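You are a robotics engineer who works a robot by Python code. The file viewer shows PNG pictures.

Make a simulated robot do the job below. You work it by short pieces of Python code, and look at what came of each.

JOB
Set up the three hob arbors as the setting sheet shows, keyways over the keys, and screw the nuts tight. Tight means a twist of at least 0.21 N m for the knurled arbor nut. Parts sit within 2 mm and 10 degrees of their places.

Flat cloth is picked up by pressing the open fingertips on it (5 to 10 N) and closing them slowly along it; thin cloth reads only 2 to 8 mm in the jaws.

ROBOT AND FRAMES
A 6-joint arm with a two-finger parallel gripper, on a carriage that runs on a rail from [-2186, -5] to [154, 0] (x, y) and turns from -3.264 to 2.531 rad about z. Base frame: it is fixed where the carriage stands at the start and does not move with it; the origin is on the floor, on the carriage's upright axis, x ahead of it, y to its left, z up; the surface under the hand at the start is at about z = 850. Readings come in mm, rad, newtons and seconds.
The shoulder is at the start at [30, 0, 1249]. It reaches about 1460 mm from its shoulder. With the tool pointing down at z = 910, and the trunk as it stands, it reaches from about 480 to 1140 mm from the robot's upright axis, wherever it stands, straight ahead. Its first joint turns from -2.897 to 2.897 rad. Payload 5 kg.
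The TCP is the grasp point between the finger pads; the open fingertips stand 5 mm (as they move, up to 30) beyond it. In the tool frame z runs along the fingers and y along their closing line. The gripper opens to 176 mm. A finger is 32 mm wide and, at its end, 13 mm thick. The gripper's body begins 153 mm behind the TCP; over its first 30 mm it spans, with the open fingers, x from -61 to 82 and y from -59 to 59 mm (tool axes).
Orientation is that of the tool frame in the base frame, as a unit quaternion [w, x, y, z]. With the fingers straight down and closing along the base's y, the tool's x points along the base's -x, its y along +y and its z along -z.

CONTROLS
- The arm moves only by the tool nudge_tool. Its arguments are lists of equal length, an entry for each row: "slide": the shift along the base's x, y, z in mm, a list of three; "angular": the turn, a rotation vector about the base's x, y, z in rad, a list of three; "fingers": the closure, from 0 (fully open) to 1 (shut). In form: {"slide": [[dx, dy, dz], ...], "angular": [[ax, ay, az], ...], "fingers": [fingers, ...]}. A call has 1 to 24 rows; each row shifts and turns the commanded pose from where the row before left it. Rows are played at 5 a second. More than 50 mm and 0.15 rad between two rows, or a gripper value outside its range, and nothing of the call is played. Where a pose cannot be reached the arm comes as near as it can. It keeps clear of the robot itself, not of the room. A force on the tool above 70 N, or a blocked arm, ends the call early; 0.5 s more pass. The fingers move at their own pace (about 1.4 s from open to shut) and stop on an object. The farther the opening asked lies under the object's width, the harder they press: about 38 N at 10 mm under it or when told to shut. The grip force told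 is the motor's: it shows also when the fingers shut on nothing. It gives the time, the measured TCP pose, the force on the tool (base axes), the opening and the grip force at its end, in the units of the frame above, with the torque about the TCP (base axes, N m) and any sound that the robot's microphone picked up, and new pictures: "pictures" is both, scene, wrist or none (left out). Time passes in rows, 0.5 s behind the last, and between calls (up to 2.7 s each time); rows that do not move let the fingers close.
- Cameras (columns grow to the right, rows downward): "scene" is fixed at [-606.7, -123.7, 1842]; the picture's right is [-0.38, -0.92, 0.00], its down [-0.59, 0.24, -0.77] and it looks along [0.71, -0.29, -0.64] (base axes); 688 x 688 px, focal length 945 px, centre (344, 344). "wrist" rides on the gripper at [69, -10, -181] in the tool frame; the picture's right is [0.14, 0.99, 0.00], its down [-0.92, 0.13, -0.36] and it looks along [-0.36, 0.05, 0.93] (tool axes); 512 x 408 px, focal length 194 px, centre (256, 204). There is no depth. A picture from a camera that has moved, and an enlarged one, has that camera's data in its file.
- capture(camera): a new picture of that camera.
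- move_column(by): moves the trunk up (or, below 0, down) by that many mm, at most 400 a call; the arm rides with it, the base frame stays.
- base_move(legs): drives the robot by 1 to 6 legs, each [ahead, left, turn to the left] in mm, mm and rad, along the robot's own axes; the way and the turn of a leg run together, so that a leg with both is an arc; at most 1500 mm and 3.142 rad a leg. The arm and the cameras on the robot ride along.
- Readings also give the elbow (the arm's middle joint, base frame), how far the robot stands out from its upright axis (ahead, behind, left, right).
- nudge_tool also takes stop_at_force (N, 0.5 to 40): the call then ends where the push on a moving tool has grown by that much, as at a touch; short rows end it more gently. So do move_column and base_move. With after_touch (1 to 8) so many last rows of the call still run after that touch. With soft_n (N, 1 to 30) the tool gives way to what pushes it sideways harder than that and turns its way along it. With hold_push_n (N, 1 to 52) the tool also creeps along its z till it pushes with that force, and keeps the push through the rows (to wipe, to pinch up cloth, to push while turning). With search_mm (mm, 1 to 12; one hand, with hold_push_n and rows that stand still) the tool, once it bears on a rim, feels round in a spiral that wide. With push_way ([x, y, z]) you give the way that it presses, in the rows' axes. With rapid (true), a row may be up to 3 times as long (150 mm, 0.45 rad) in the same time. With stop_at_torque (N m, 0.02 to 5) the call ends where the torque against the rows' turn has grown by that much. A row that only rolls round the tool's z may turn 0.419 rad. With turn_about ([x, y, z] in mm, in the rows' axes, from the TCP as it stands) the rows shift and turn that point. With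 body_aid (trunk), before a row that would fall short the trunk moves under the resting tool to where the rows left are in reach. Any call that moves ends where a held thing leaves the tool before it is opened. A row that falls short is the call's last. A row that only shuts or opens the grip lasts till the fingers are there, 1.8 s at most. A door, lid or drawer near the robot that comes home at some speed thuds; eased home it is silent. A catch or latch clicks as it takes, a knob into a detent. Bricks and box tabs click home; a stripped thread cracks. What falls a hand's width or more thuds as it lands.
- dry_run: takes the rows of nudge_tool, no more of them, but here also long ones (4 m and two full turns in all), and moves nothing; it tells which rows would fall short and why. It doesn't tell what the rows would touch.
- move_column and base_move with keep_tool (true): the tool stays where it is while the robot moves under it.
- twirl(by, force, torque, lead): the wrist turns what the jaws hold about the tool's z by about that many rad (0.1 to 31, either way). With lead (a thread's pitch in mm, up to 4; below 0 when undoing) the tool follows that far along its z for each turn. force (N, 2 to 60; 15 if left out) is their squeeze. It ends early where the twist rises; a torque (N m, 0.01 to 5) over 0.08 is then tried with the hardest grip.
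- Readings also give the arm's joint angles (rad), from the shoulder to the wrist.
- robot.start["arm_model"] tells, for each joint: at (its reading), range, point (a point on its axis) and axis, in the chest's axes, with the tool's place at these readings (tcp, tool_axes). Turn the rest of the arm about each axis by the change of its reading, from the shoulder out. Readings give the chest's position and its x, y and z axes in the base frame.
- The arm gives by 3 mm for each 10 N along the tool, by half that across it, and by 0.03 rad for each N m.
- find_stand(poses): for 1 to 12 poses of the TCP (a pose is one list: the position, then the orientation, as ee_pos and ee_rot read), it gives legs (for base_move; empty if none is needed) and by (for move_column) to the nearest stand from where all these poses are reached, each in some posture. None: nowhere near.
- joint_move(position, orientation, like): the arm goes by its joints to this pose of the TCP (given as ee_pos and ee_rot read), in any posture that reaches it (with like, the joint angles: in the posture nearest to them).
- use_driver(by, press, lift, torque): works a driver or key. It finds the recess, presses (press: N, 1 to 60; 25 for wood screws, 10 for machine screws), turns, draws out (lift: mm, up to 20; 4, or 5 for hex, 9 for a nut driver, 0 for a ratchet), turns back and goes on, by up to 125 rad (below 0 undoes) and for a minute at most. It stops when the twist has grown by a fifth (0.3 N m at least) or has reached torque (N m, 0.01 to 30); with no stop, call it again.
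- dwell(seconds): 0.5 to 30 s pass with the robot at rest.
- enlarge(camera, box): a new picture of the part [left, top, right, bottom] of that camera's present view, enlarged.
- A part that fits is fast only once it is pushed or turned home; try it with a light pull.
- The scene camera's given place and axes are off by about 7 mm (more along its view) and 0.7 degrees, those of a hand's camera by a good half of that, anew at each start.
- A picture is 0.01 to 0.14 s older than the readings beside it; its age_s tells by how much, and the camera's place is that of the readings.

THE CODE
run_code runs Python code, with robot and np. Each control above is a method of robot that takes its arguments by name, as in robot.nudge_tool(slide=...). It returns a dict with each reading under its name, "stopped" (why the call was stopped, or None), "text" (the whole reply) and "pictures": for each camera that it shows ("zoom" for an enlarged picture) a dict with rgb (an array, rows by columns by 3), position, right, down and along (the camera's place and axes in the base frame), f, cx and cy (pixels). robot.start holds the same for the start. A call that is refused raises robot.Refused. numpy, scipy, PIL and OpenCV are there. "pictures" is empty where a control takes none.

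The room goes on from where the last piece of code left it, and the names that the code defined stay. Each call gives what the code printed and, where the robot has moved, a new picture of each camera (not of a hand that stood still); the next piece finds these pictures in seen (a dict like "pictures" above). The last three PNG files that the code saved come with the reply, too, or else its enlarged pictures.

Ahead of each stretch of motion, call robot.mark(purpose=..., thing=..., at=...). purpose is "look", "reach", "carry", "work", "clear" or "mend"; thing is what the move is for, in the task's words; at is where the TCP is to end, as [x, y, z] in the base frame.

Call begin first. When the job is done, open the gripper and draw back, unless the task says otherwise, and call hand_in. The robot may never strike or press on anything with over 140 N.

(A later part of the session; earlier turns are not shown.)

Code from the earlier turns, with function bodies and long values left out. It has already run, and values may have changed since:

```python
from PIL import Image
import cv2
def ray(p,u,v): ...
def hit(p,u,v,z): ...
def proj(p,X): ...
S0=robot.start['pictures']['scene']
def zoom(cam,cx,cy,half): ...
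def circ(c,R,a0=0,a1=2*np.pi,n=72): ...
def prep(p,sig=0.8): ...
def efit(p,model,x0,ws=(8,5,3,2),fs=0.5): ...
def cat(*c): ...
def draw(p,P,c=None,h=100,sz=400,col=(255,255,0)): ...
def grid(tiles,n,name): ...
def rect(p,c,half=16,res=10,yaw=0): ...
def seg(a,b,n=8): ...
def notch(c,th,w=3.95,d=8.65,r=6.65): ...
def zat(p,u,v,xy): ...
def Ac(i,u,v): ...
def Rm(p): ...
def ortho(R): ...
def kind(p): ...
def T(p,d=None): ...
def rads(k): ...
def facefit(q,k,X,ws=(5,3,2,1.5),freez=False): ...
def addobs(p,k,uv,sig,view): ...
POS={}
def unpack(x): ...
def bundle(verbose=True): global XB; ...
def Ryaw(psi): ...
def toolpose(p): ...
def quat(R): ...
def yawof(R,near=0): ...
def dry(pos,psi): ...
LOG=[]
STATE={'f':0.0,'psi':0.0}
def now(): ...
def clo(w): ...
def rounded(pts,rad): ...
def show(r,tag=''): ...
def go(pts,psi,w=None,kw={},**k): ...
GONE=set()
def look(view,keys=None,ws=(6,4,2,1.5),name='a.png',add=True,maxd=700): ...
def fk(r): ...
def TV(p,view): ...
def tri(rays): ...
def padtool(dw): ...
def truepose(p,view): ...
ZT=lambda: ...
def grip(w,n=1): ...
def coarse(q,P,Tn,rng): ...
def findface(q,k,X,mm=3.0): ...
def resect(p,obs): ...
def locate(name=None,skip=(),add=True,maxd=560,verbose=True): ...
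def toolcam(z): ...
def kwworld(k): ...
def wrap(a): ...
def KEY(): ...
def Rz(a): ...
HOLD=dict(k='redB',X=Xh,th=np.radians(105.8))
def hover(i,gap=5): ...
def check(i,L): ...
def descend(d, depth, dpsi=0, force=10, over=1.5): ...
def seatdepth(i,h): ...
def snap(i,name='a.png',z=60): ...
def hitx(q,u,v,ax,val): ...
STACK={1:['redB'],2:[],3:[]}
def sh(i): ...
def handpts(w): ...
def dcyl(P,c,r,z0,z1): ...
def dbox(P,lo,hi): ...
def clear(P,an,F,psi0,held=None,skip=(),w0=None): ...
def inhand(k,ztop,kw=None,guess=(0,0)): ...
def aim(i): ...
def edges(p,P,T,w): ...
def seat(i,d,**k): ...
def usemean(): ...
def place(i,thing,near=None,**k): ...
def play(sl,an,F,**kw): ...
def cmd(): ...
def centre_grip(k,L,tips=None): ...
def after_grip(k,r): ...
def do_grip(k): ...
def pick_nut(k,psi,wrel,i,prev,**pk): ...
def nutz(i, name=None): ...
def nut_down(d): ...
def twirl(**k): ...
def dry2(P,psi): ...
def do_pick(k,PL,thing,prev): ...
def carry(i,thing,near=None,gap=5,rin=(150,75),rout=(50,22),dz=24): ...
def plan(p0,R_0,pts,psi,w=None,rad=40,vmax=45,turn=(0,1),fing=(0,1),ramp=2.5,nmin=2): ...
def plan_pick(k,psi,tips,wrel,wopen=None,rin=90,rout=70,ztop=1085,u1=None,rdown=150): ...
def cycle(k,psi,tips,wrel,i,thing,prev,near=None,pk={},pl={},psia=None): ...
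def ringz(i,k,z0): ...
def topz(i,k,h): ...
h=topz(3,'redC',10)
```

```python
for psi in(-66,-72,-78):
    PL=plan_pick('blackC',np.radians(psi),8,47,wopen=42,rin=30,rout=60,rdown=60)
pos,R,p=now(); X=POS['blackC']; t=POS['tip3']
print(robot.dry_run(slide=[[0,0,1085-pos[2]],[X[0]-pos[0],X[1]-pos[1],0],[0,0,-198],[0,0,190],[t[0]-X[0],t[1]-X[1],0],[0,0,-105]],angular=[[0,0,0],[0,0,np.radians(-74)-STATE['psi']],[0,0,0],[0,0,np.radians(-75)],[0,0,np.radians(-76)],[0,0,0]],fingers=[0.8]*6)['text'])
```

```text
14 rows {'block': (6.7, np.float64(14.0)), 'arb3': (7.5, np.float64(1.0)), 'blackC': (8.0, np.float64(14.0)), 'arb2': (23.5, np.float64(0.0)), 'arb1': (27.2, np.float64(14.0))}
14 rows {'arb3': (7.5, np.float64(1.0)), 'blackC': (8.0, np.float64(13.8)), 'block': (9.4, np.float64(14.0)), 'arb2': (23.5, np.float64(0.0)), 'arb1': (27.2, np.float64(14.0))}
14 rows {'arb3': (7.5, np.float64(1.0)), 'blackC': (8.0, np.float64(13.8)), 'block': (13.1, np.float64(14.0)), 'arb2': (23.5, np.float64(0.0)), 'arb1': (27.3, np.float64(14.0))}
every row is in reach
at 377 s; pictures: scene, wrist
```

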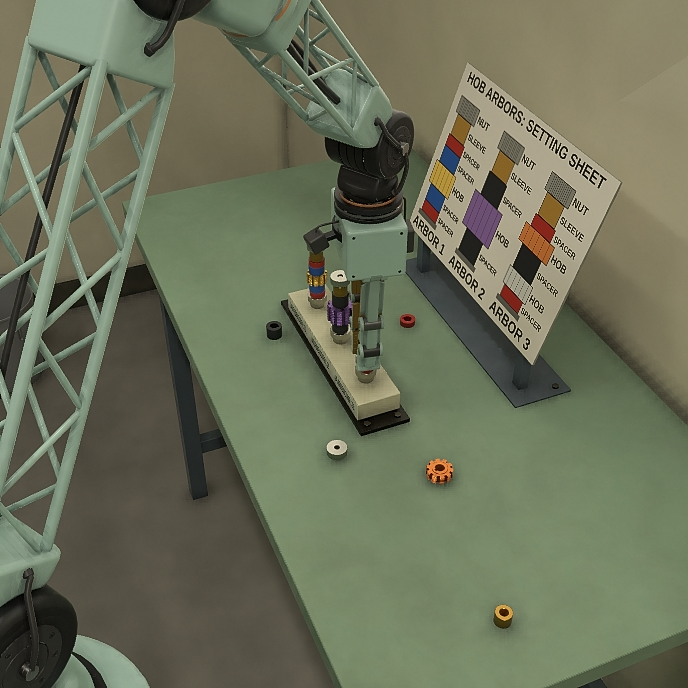

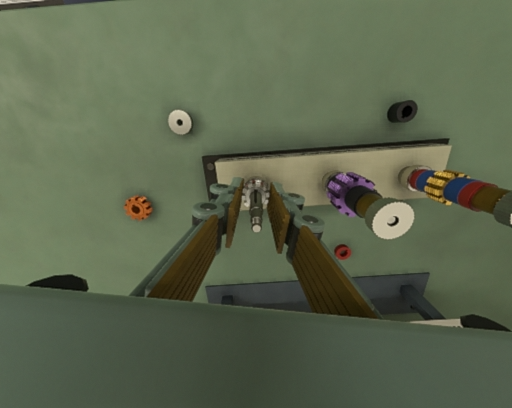

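```python
def descend(d,depth,dpsi=0,force=10,over=1.5):
    tot=d[2]+depth+over; sl=[[-d[0]*0.6,-d[1]*0.6,-2.0],[-d[0]*0.4,-d[1]*0.4,-2.5]]; an=[[0,0,dpsi*0.6],[0,0,dpsi*0.4]]
    rest=tot-4.5-6; n=max(1,int(np.ceil(rest/10)))
    sl+=[[0,0,-rest/n]]*n+[[0,0,-2.5],[0,0,-2],[0,0,-1.5]]; an+=[[0,0,0]]*(n+3)
    r=play(np.array(sl),np.array(an),[STATE['f']]*len(sl),stop_at_force=force); show(r,'descend')
    z0=HOLD['L']['pt'][2]; z1=(LOG[-1][1][2]+r['ee_pos'][2])/2
    left=d[2]+depth-(z0-z1); print('left to seat %.2f'%left); return r,left
ok=cycle('blackC',-74,8,47,3,'black spacer','white hob on arbor 3',near=-223,pk=dict(wopen=42,rin=30,rout=60,rdown=60),pl=dict(rin=(70,50)))
```

```text
14 rows {'arb3': (7.5, np.float64(1.0)), 'blackC': (8.0, np.float64(13.6)), 'block': (10.6, np.float64(14.0)), 'arb2': (23.5, np.float64(0.0)), 'arb1': (27.2, np.float64(14.0))}
open t 377.7 pos [ 384.89 -562.76  955.22] ee [385.2, -564.2, 955.3] psi -101.72 tilt [-2.9  1.3] F [0.3, 0.2, 0.5] M [-0.02, 0.02, 0.01] w 46.2 g 0.1 stop None []
reach t 380.9 pos [ 583.29 -484.49  885.68] ee [583.9, -484.4, 887.0] psi -74.09 tilt [-3.8  1.8] F [0.7, -0.6, -0.1] M [-0.01, 0.01, -0.01] w 41.5 g 0.1 stop None []
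w050 [] res  V [0. 0. 0. 0. 0. 0.] true [ 583.29 -484.49  885.68] [-3.8  1.8]
part in tool [-0.3   0.2  16.93] tips above table 6.9
grip t 381.6 pos [ 583.08 -484.39  886.89] ee [582.0, -485.1, 887.7] psi -74.05 tilt [-0.2  0.1] F [-0.4, -0.1, 0.7] M [0.02, -0.01, 0.02] w 26.2 g 37.7 stop None []
keyway in hand -45.8 (expected -46.5) score 28.7 / 4.9
in hand [  0.81   0.12 -18.14] scale 0.9958 0.29 0.67
24 rows {'arb3': (6.7, np.float64(24.0)), 'block': (12.6, np.float64(0.0)), 'arb1': (27.1, np.float64(0.0)), 'arb2': (30.0, np.float64(17.0))}
carry t 386.8 pos [ 384.56 -563.95 1053.5 ] ee [384.6, -564.3, 1053.3] psi -223.50 tilt [-0.8 -3.6] F [0.1, 0.4, -1.0] M [0.03, 0.0, -0.03] w 26.2 g 37.7 stop None []
w052 ['redD', 'nutB', 'nutT2'] res [0.2 0.3 0.2] V [-0.37  0.46  0.55  0.11 -1.31 -0.78] true [ 384.46 -563.42 1053.99] [ 0.5 -3.5]
keyway in hand -47.4 (expected -46.1) score 36.0 / 7.5
in hand [  1.06   0.13 -18.14] scale 1.0127 0.22 0.81
bottom-tip [-1.13  0.58  5.63]
dpsi -0.14
descend t 391.0 pos [ 386.21 -564.11  973.79] ee [386.0, -564.9, 973.2] psi -223.54 tilt [-1.8 -5.3] F [-2.4, -1.4, -0.5] M [-0.04, 0.07, 0.02] w 26.2 g 37.5 stop None []
left to seat -0.18
SEATED
at 391 s; pictures: scene, wrist, c.png, b.png, a.png
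```

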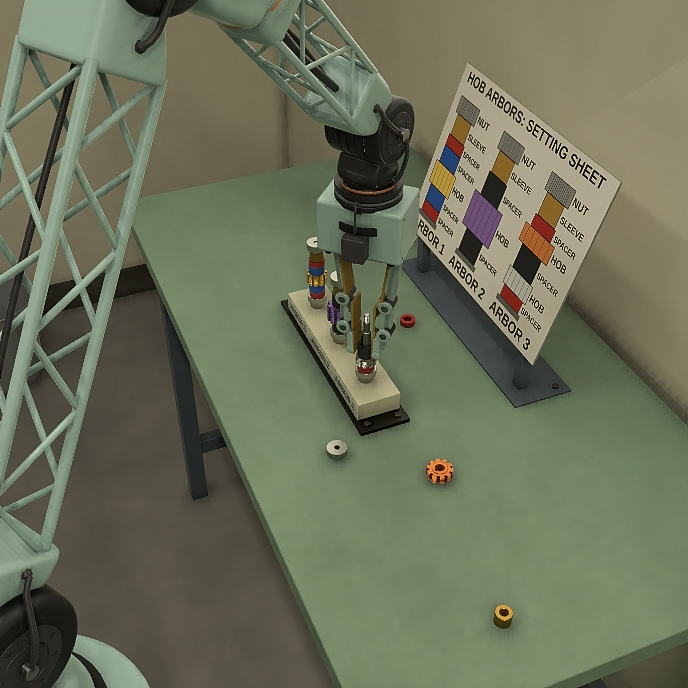

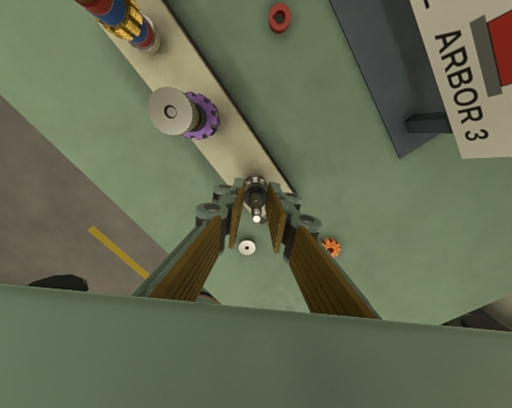

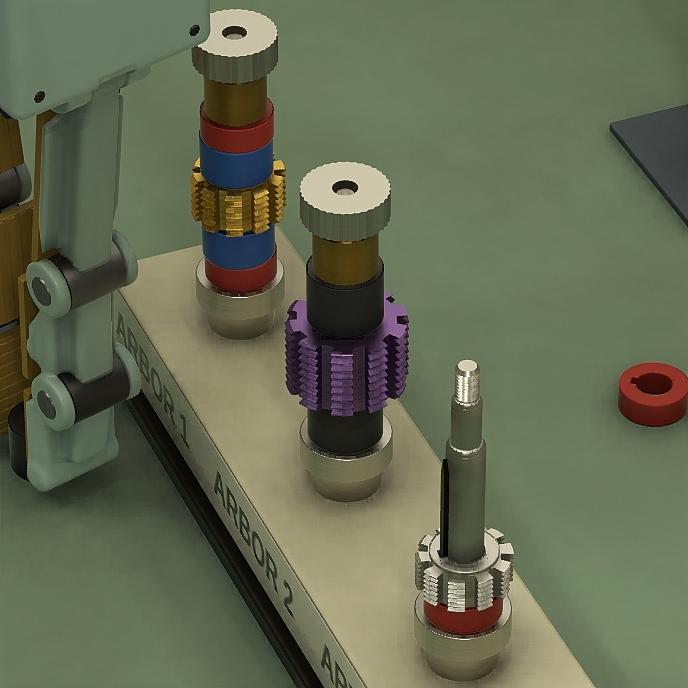

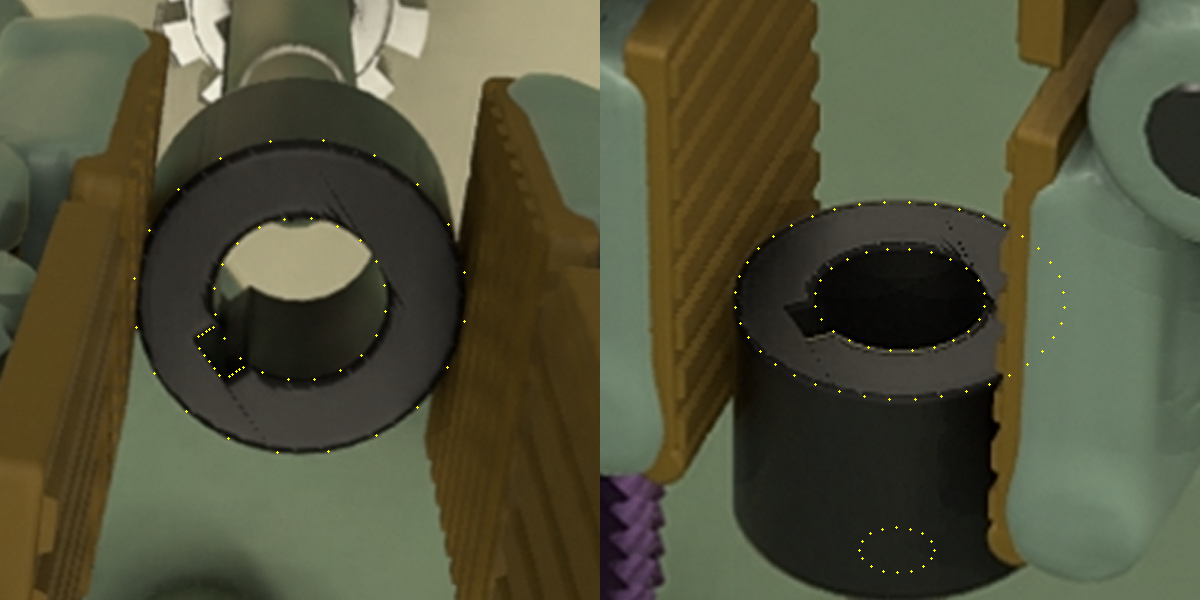

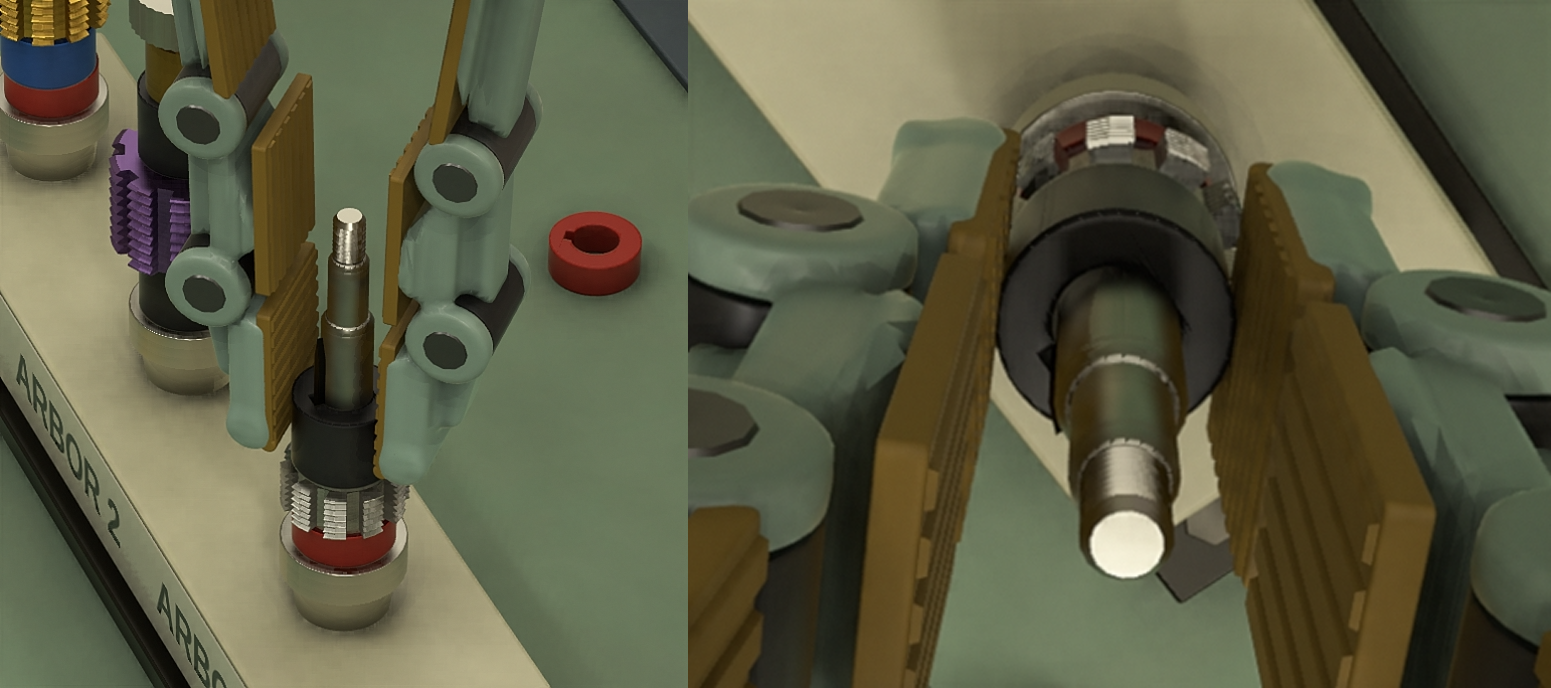

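```python
ok=cycle('orange',-127.7,4,42,3,'orange hob','black spacer on arbor 3',near=-138,pk=dict(wopen=55,rin=60,rout=60),pl=dict(rin=(130,60)))
```

```text
18 rows {'arb3': (7.8, np.float64(1.4)), 'orange': (8.5, np.float64(17.8))}
open t 391.5 pos [ 386.61 -564.64  974.77] ee [386.1, -564.7, 973.3] psi -223.83 tilt [ 2.  -0.4] F [-0.7, 0.7, 0.7] M [-0.05, 0.03, 0.02] w 41.8 g 0.1 stop None []
reach t 395.6 pos [ 198.71 -596.73  882.54] ee [198.8, -596.9, 884.1] psi -127.67 tilt [-1.5 -1.4] F [0.9, 1.1, -0.1] M [-0.07, 0.0, 0.0] w 55.0 g 0.0 stop None []
w053 ['slvC', 'nutB'] res [0. 0.] V [-0.15  0.59  0.3   0.48  0.12  0.86] true [ 198.58 -596.08  882.81] [-1.6 -0.9]
part in tool [-1.000e-02 -2.700e-01  1.906e+01] tips above table 4.1
grip t 396.3 pos [ 198.77 -596.83  882.56] ee [198.8, -597.0, 884.1] psi -127.67 tilt [-1.1 -2. ] F [0.0, 0.0, -0.5] M [0.0, -0.04, 0.0] w 37.0 g 37.2 stop None []
keyway in hand -131.6 (expected -132.1) score 55.8 / 9.1
in hand [ -0.31   0.12 -19.07] scale 0.996 0.27 0.89
12 rows {'arb3': (6.7, np.float64(12.0))}
carry t 399.1 pos [ 385.39 -564.7  1052.3 ] ee [385.9, -564.9, 1053.1] psi -137.92 tilt [-0.8 -3.1] F [0.2, -1.3, -0.7] M [-0.02, -0.05, 0.01] w 37.0 g 37.6 stop None []
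w055 ['redD', 'nutT1', 'nutT2'] res [0.2 0.2 0.3] V [-1.05  0.99 -0.31  1.24 -0.31 -0.54] true [ 384.37 -563.46 1051.92] [-0.5 -1.9]
keyway in hand -131.8 (expected -131.8) score 46.4 / 8.6
in hand [ -0.33   0.14 -19.07] scale 0.9958 0.29 0.73
bottom-tip [-0.05  0.09  7.63]
dpsi -0.05
descend t 402.9 pos [ 385.37 -564.35  991.31] ee [385.7, -564.5, 989.9] psi -137.88 tilt [-0.1 -3.8] F [-0.9, 0.1, 0.4] M [0.03, 0.02, -0.01] w 37.0 g 37.7 stop stopped in row 11: the force on the tool changed by as much as was asked; the commanded pose now lies on the row's line, as far along as the tool got []
left to seat 1.00
SEATED
at 403 s; pictures: scene, wrist, c.png, b.png, a.png
```

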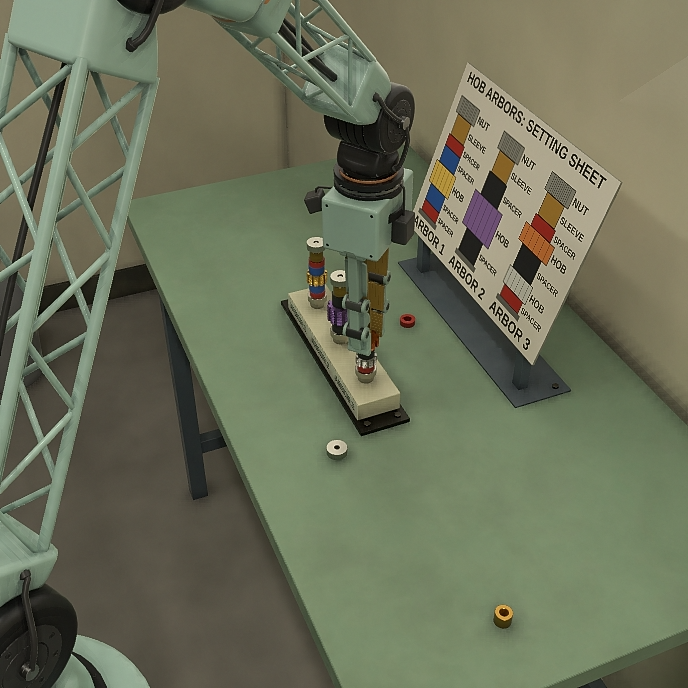

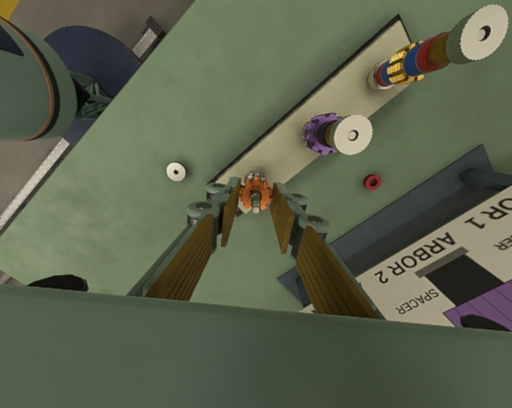

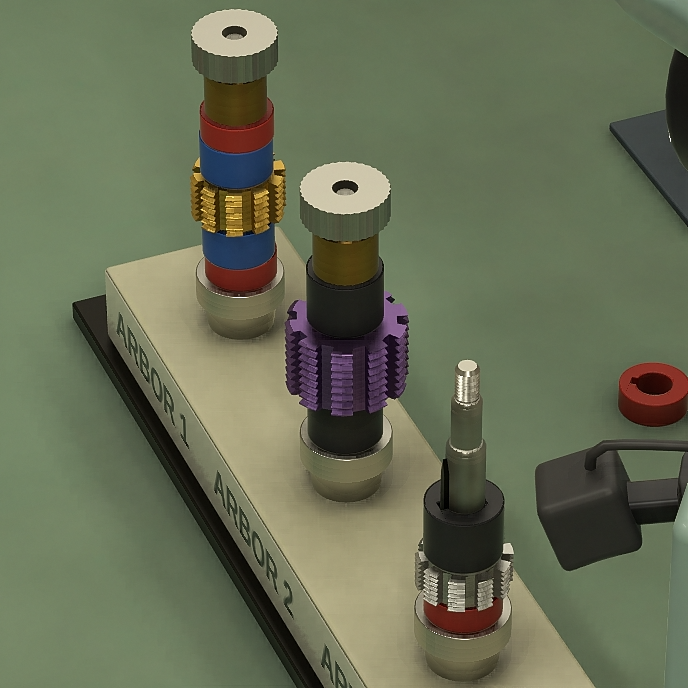

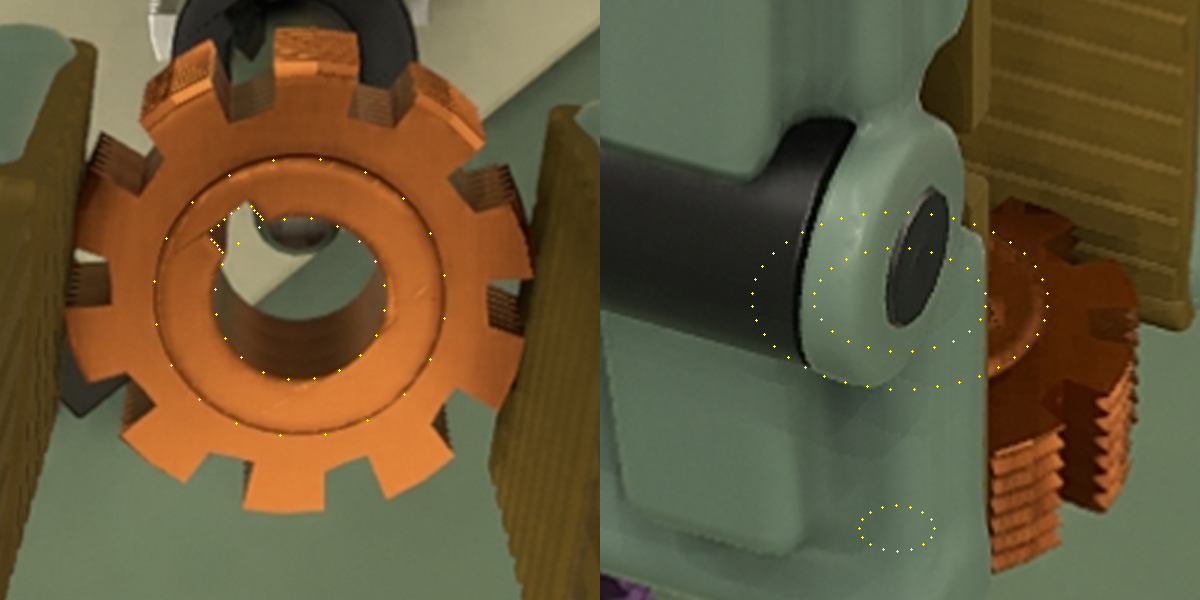

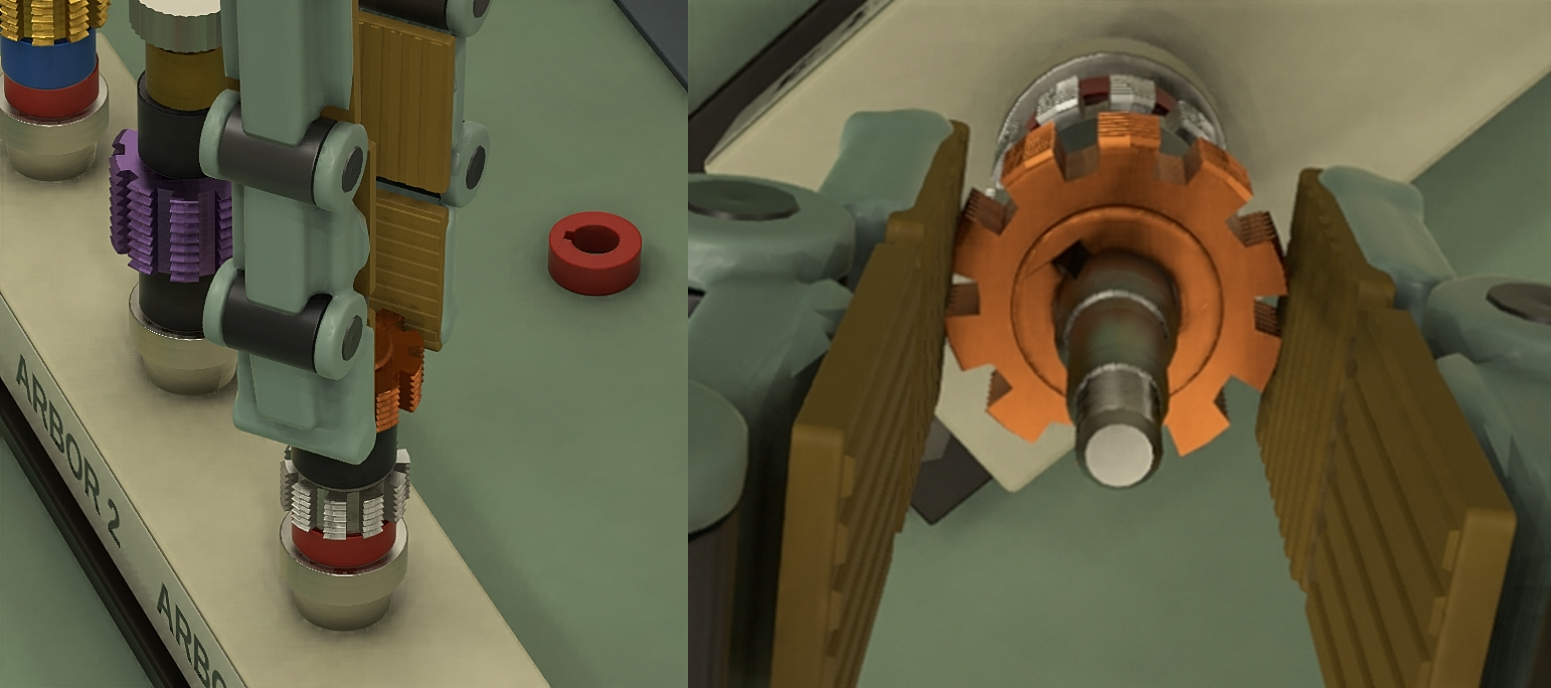

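```python
ok=cycle('redD',-90,3.3,53,3,'red spacer','orange hob on arbor 3',near=-53,pk=dict(rin=60,rout=60,u1=0.7),pl=dict(rin=(130,60)))
```

```text
13 rows {'arb3': (6.2, np.float64(1.0)), 'redD': (9.0, np.float64(13.0))}
open t 403.5 pos [ 385.37 -564.37  991.21] ee [385.7, -564.6, 989.8] psi -137.87 tilt [-0.1 -3.9] F [0.9, 0.0, -0.1] M [0.0, 0.05, 0.0] w 53.2 g 0.1 stop None []
reach t 406.6 pos [ 527.85 -701.53  880.78] ee [527.8, -702.2, 881.0] psi -90.21 tilt [-3.9  5.6] F [0.1, -0.4, 0.4] M [-0.02, -0.03, -0.01] w 44.5 g 0.0 stop None []
w056 [] res  V [0. 0. 0. 0. 0. 0.] true [ 527.85 -701.53  880.78] [-3.9  5.6]
part in tool [-1.33 -0.11 22.02] tips above table 2.0
grip t 407.3 pos [ 528.07 -701.36  880.6 ] ee [528.2, -702.0, 880.8] psi -90.21 tilt [-3.8  5.4] F [0.1, -0.4, -0.3] M [0.01, -0.02, 0.02] w 25.6 g 37.4 stop None []
keyway in hand 142.4 (expected 143.6) score 29.7 / 5.0
in hand [  0.75   0.07 -21.85] scale 1.012 0.26 0.73
12 rows {'arb3': (6.7, np.float64(12.0))}
carry t 409.4 pos [ 481.48 -654.64 1073.52] ee [481.9, -654.3, 1071.8] psi -65.90 tilt [ 3.1 -6.8] F [-0.7, 1.6, 2.9] M [-0.38, -0.19, 0.05] w 14.2 g 0.1 stop stopped in row 9: the held thing left the tool; the commanded pose is now the measured one []
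at 409 s; pictures: scene, wrist, b.png, c.png
```

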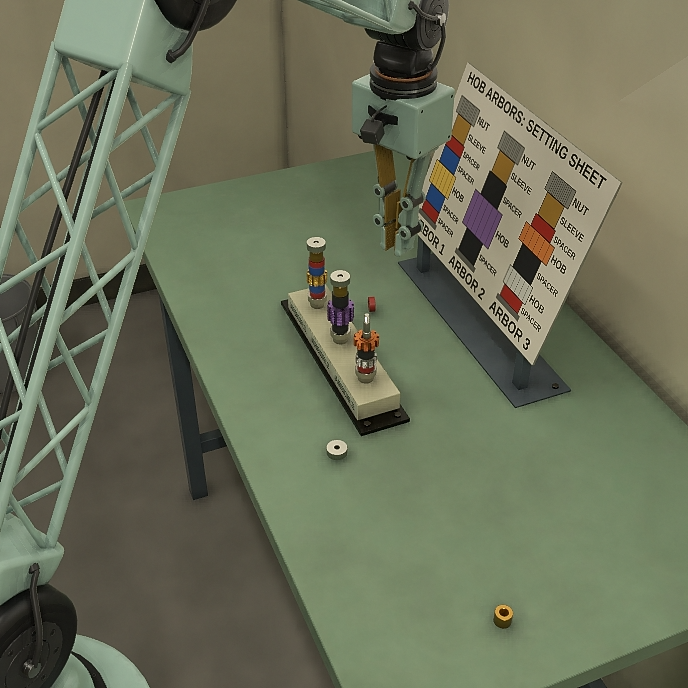

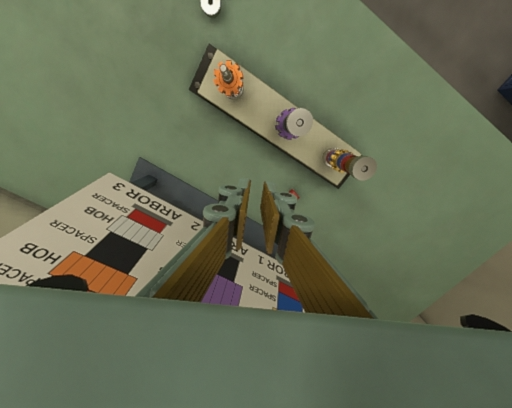

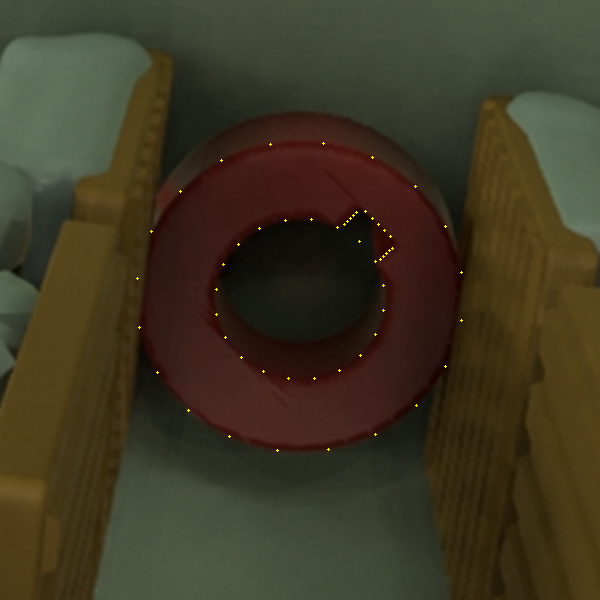

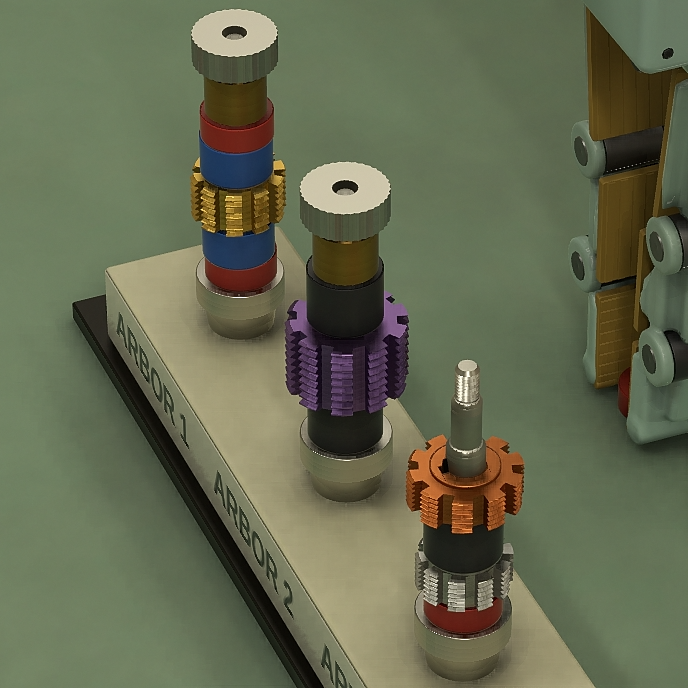

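```python
print(LOG[-1][0]['text'])
s=robot.capture(camera='scene')['pictures']['scene']
im=s['rgb'].astype(int); m=(im[...,0]>im[...,1]+50)&(im[...,0]>im[...,2]+50)&(im[...,1]<65)
n,lab,st,cen=cv2.connectedComponentsWithStats(m.astype('u1')); print([(c.round().tolist(),int(a[4])) for c,a in zip(cen[1:],st[1:]) if a[4]>12])
Image.fromarray(s['rgb']).save('a.png')
zs=zoom('scene',371,304,57); Image.fromarray(cv2.resize(zs['rgb'],None,fx=1.6,fy=1.6,interpolation=cv2.INTER_CUBIC)).save('b.png')
zw=zoom('wrist',293,195,42); Image.fromarray(cv2.resize(zw['rgb'],None,fx=2,fy=2,interpolation=cv2.INTER_CUBIC)).save('c.png')
```

```text
clock: 409.4
ee_pos: [481.9, -654.3, 1071.8]
ee_rot: [0.003, 0.544, 0.839, -0.003]
ft_force: [-0.7, 1.6, 2.9]
moment: [-0.38, -0.19, 0.05]
gripper_width: 14.2
finger_force: 0.1
joint angles: [0.967, 0.518, 0.0, 1.553, -0.002, 1.065, 0.182]
elbow: [234.4, -295.5, 1589.4]
joints allow a turn about the tool's z of: [2.793, -3.142]
trunk travel left (down, up): [-15.0, 335.0]
robot x, y, heading: [0.5, -1.1, -0.002]
stands out: [551.0, 2417.0, 326.0, 721.0]
chest position: [-1.0, 0.9, 1048.5]
chest axes: [[1.0, 0.0002, 0.0011], [-0.0002, 1.0, -0.0016], [-0.0011, 0.0016, 1.0]]
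stopped in row 9: the held thing left the tool; the commanded pose is now the measured one
[([455.0, 146.0], 173), ([430.0, 211.0], 167), ([542.0, 228.0], 333), ([316.0, 264.0], 59), ([511.0, 298.0], 262), ([317.0, 295.0], 42), ([372.0, 306.0], 18), ([364.0, 342.0], 15), ([365.0, 370.0], 36)]
at 409 s; pictures: a.png, b.png, c.png
```

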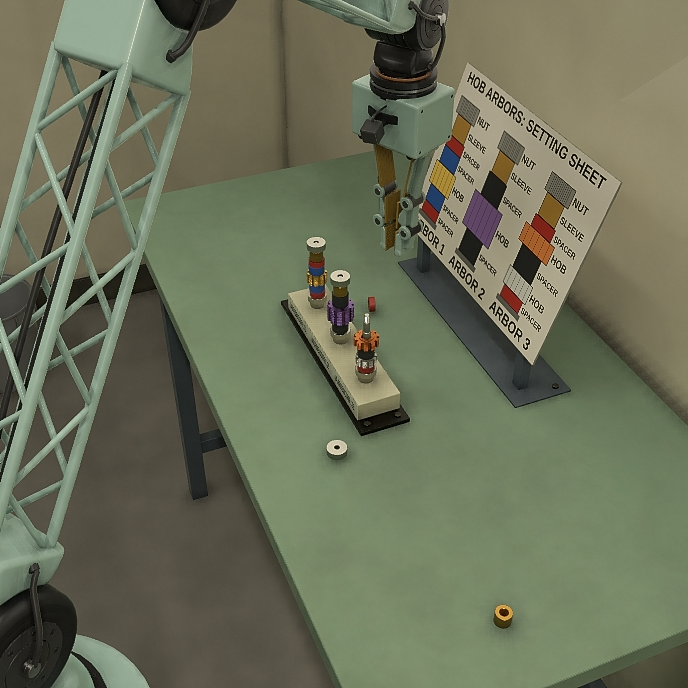

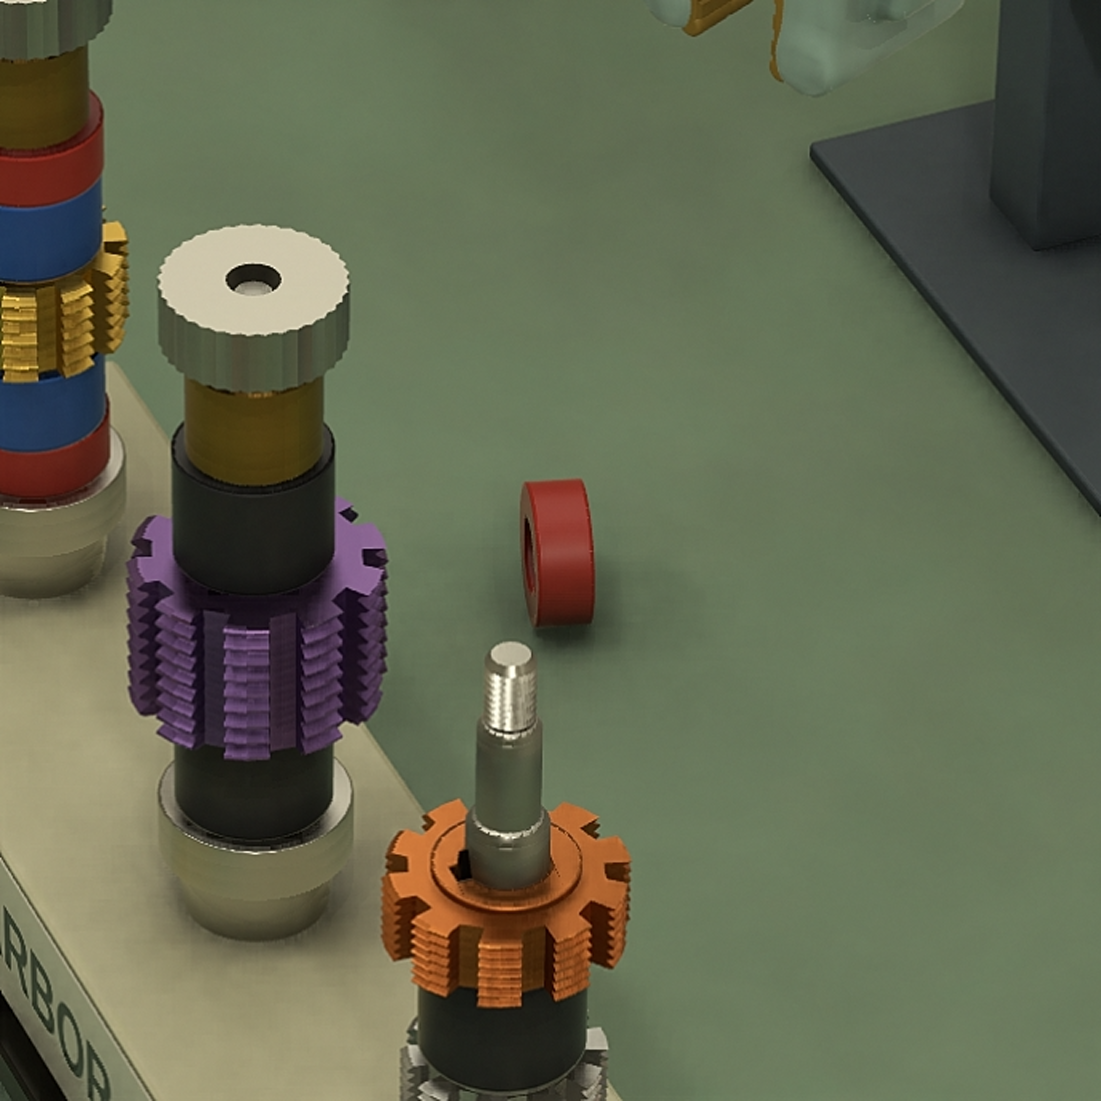

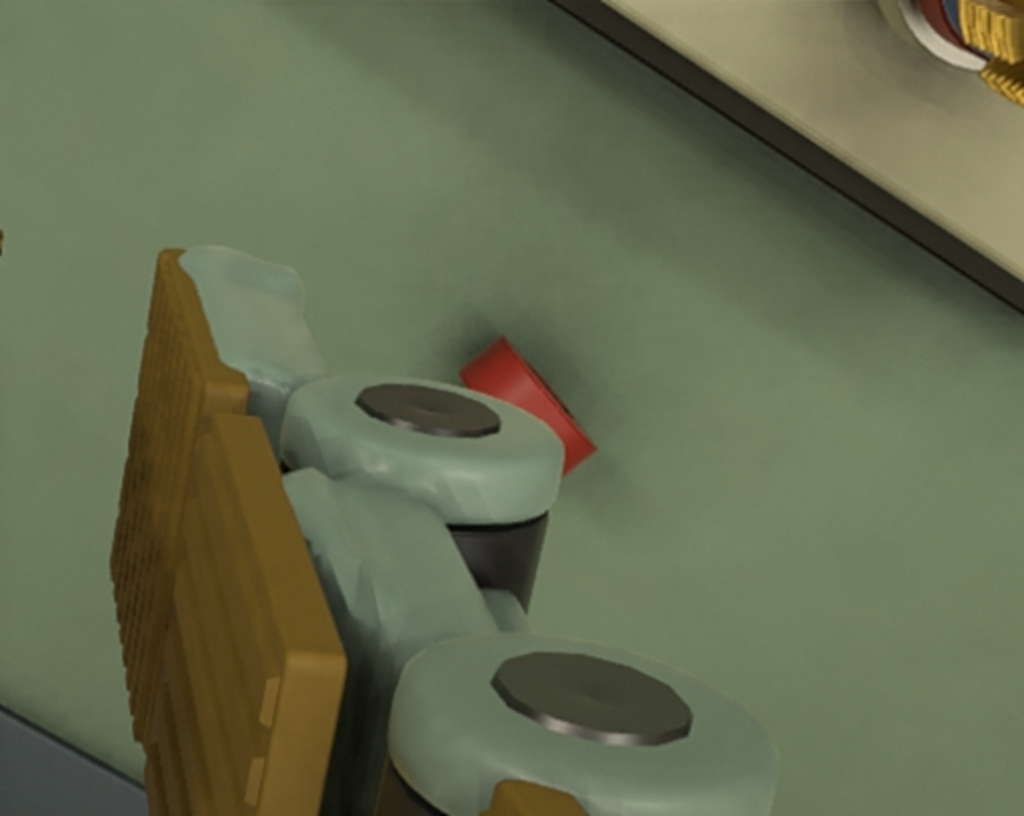

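```python
def vcirc(c,ax,R,a0=0,a1=2*np.pi,n=48):
    e1=np.array([-ax[1],ax[0],0]); e2=np.array([0,0,1.]); a=np.linspace(a0,a1,n,endpoint=False)
    return c+R*(np.cos(a)[:,None]*e1+np.sin(a)[:,None]*e2), -np.sin(a)[:,None]*e1+np.cos(a)[:,None]*e2
def wheel(x):
    ax=np.array([np.cos(x[2]),np.sin(x[2]),0]); c=np.array([x[0],x[1],ZT()+13])
    return cat(vcirc(c+4.8*ax,ax,12.9),vcirc(c-4.8*ax,ax,12.9,np.radians(40)-1.45,np.radians(40)+1.45,24))
qs=T(zs); X=hit(qs,558/1.6,552/1.6,ZT()+13); print(X)
x,e,o=efit(qs,wheel,[X[0],X[1],np.radians(74)],ws=(5,3,2)); print(x[:2],np.degrees(x[2]),e,o); WH=x
L=locate(add=False,skip=['redD']); qw=TV(zw,L['view'])
grid([draw(qs,wheel(x)[0],h=80,sz=560),draw(qw,wheel(x)[0],h=80,sz=560)],2,'a.png')
```

```text
[ 584.26917782 -661.60940513  861.75092259]
[ 584.09016322 -661.47190901] 74.13800240329418 0.36363114307592603 0.75
w058 ['tip3', 'nutT1', 'nutT2'] res [0.1 0.3 0.3] V [ 0.31  0.   -4.66 -0.06  0.21  0.94] true [ 481.81 -654.62 1068.85] [ 2.9 -6.8]
at 409 s; pictures: a.png
```

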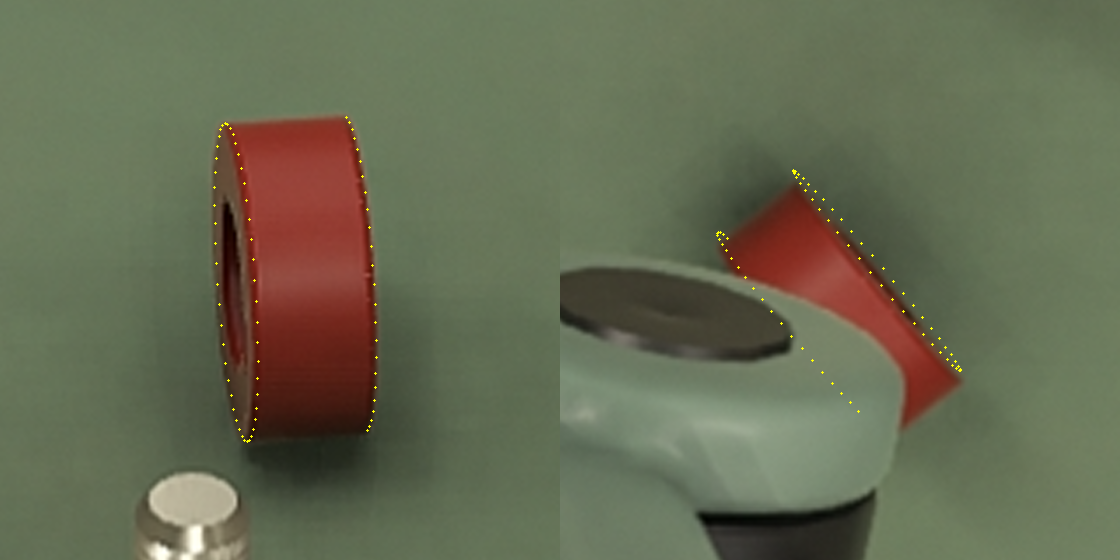

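```python
r=robot.dwell(seconds=2); pos,R,p=now(); LOG.append((r,pos,R)); show(r,'dwell'); print(r['text'])
s=robot.capture(camera='scene')['pictures']['scene']
im=s['rgb'].astype(int); m=(im[...,0]>im[...,1]+40)&(im[...,0]>im[...,2]+40)&(im[...,1]<65)
n,lab,st,cen=cv2.connectedComponentsWithStats(m.astype('u1')); print([(c.round().tolist(),int(a[4])) for c,a in zip(cen[1:],st[1:]) if a[4]>12])
zs=zoom('scene',371,304,57); Image.fromarray(zs['rgb']).save('b.png')
```

```text
dwell t 411.4 pos [ 482.45 -656.03 1070.41] ee [482.1, -656.2, 1069.6] psi -65.90 tilt [  6.4 -11.3] F [-0.3, 0.5, -0.5] M [0.0, 0.02, 0.05] w 14.2 g 0.0 stop None []
clock: 411.4
ee_pos: [482.1, -656.2, 1069.6]
ee_rot: [0.006, 0.544, 0.839, -0.003]
ft_force: [-0.3, 0.5, -0.5]
mean force: [0.11, 0.22, -0.02]
moment: [0.0, 0.02, 0.05]
gripper_width: 14.2
finger_force: 0.0
joint angles: [0.967, 0.515, 0.0, 1.56, -0.002, 1.052, 0.183]
elbow: [232.5, -296.7, 1590.7]
trunk travel left (down, up): [-15.0, 335.0]
robot x, y, heading: [0.2, -1.3, -0.002]
stands out: [551.0, 2416.0, 324.0, 721.0]
chest position: [-0.6, 0.2, 1047.7]
chest axes: [[1.0, 0.0, 0.0], [0.0, 1.0, 0.0], [0.0, 0.0, 1.0]]
[([455.0, 146.0], 192), ([430.0, 211.0], 182), ([542.0, 228.0], 357), ([316.0, 264.0], 76), ([511.0, 299.0], 290), ([317.0, 295.0], 54), ([371.0, 298.0], 15), ([372.0, 307.0], 28), ([355.0, 342.0], 16), ([366.0, 342.0], 29), ([362.0, 346.0], 18), ([365.0, 370.0], 58)]
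at 411 s; pictures: scene, wrist, b.png
```

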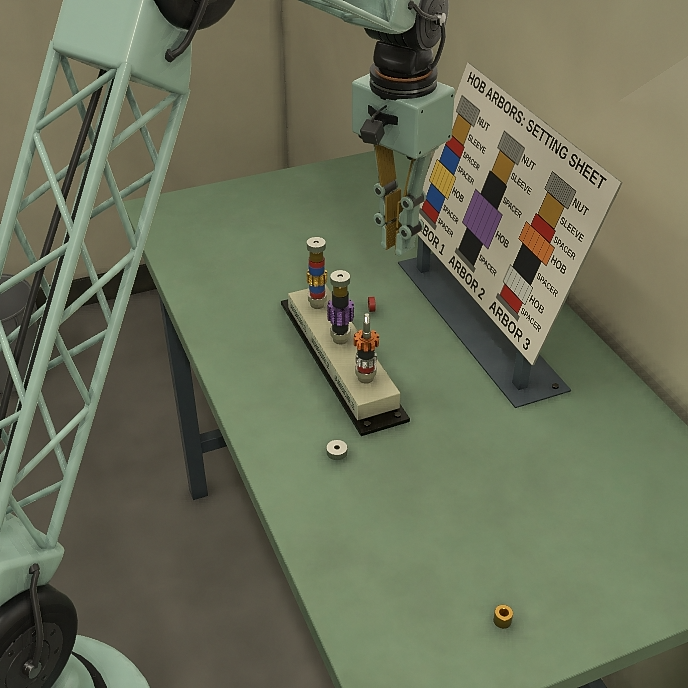

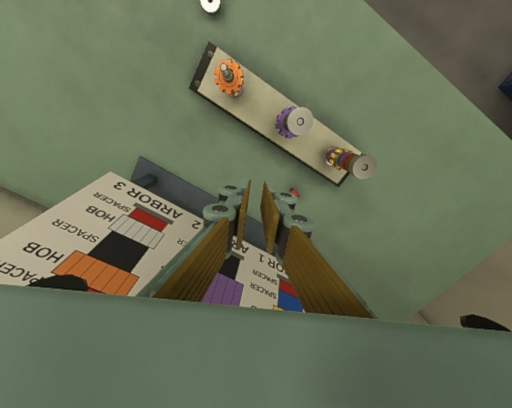

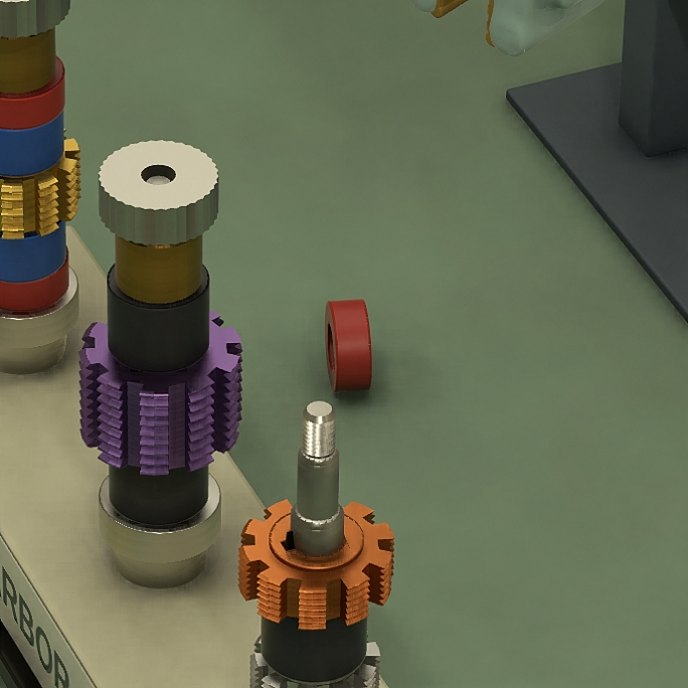

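```python
qs=T(zs); x,e,o=efit(qs,wheel,WH,ws=(3,2)); print(x[:2],np.degrees(x[2])); WH=x
ax=np.array([np.cos(x[2]),np.sin(x[2]),0]); c=np.array([x[0],x[1],ZT()+51.]); tgt=c-16*ax; psi=x[2]-np.pi/2
pos,R,p=cmd()
sl,an,F,P=plan(pos,R,[[tgt[0],tgt[1],1050],tgt],psi,56,rad=[(70,70)],turn=(0,0.75),fing=(0,0.5),vmax=32,ramp=2.8)
cl=clear(P,an,F,STATE['psi']); print(len(sl),cl)
print(clear(np.array([tgt,tgt-20*ax]),np.zeros((1,3)),[clo(56)],psi))
assert all(v[0]>10 for v in cl.values())
robot.mark(purpose='mend',thing='dropped red spacer',at=[round(float(v)) for v in tgt])
r=play(sl,an,F); show(r)
L=locate(add=False,skip=['redD']); zw=zoom('wrist',256,196,42); qw=TV(zw,L['view']); zs=zoom('scene',371,304,57); qs=T(zs)
print('ring in tool',(L['Rt'].T@(np.array([x[0],x[1],ZT()+13])-L['pt'])).round(2),'tips',L['pt'][2]-30-ZT())
grid([draw(qs,wheel(x)[0],h=160,sz=600),draw(qw,wheel(x)[0],h=200,sz=600)],2,'a.png')
```

```text
[ 584.1370912  -661.44672684] 74.41651126611184
11 {'block': (26.5, np.float64(11.0)), 'arb1': (32.8, np.float64(11.0))}
{'sheet': (21.9, np.float64(1.0)), 'block': (26.5, np.float64(0.0)), 'arb1': (32.8, np.float64(0.0))}
 t 414.1 pos [ 578.15 -676.62  899.1 ] ee [579.0, -678.1, 900.4] psi -15.37 tilt [-5.7  1. ] F [-0.8, -1.2, -0.3] M [-0.02, -0.01, -0.02] w 55.9 g 0.1 stop None []
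w059 [] res  V [0. 0. 0. 0. 0. 0.] true [ 578.15 -676.62  899.1 ] [-5.7  1. ]
ring in tool [-1.97 16.24 37.33] tips 20.34731392411004
at 414 s; pictures: scene, wrist, a.png
```

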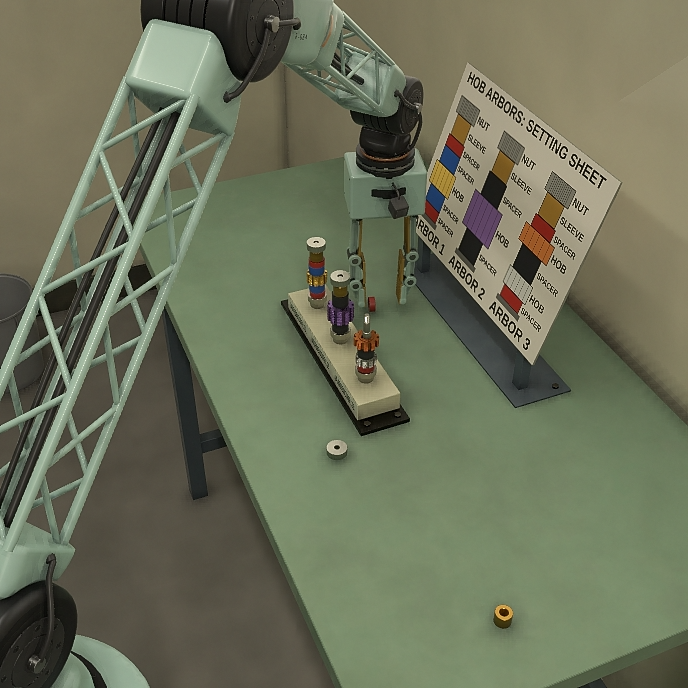

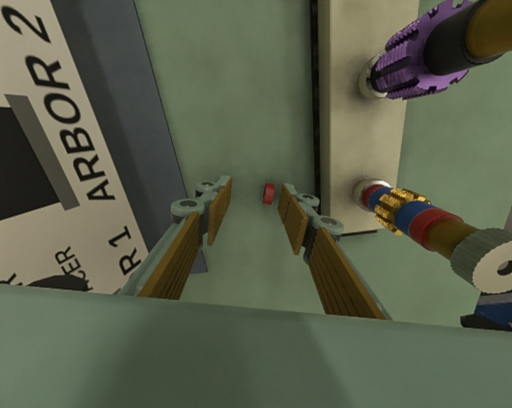

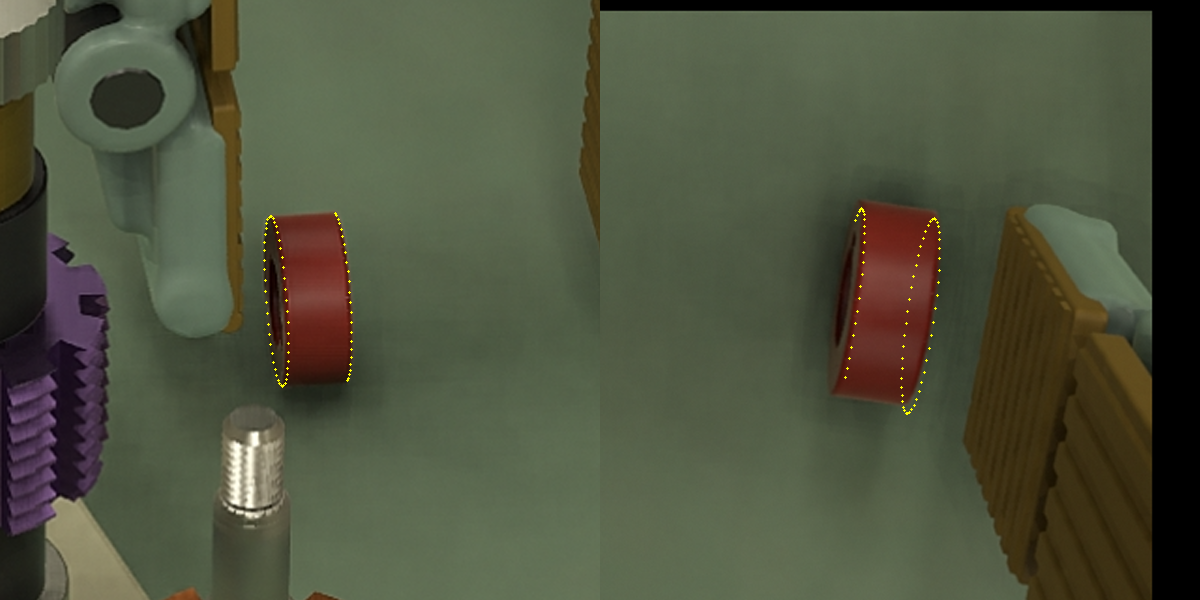

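```python
robot.mark(purpose='mend',thing='dropped red spacer',at=[round(float(v)) for v in tgt-21*ax])
sl=np.array([-ax*3.0+[0,0,0.3]]*7)
r=play(sl,np.zeros((7,3)),[STATE['f']]*7,stop_at_force=6); show(r)
zw=zoom('wrist',256,196,42); zs=zoom('scene',380,306,57)
Image.fromarray(np.hstack([zs['rgb'],cv2.resize(zw['rgb'],(863,688),interpolation=cv2.INTER_CUBIC)])).save('a.png')
```

```text
t 415.9 pos [ 574.62 -697.86  901.83] ee [572.4, -697.9, 901.8] psi -15.44 tilt [-3.6  2.3] F [0.5, -1.0, 0.0] M [0.01, -0.05, -0.02] w 55.9 g 0.2 stop None []
at 416 s; pictures: scene, wrist, a.png
```

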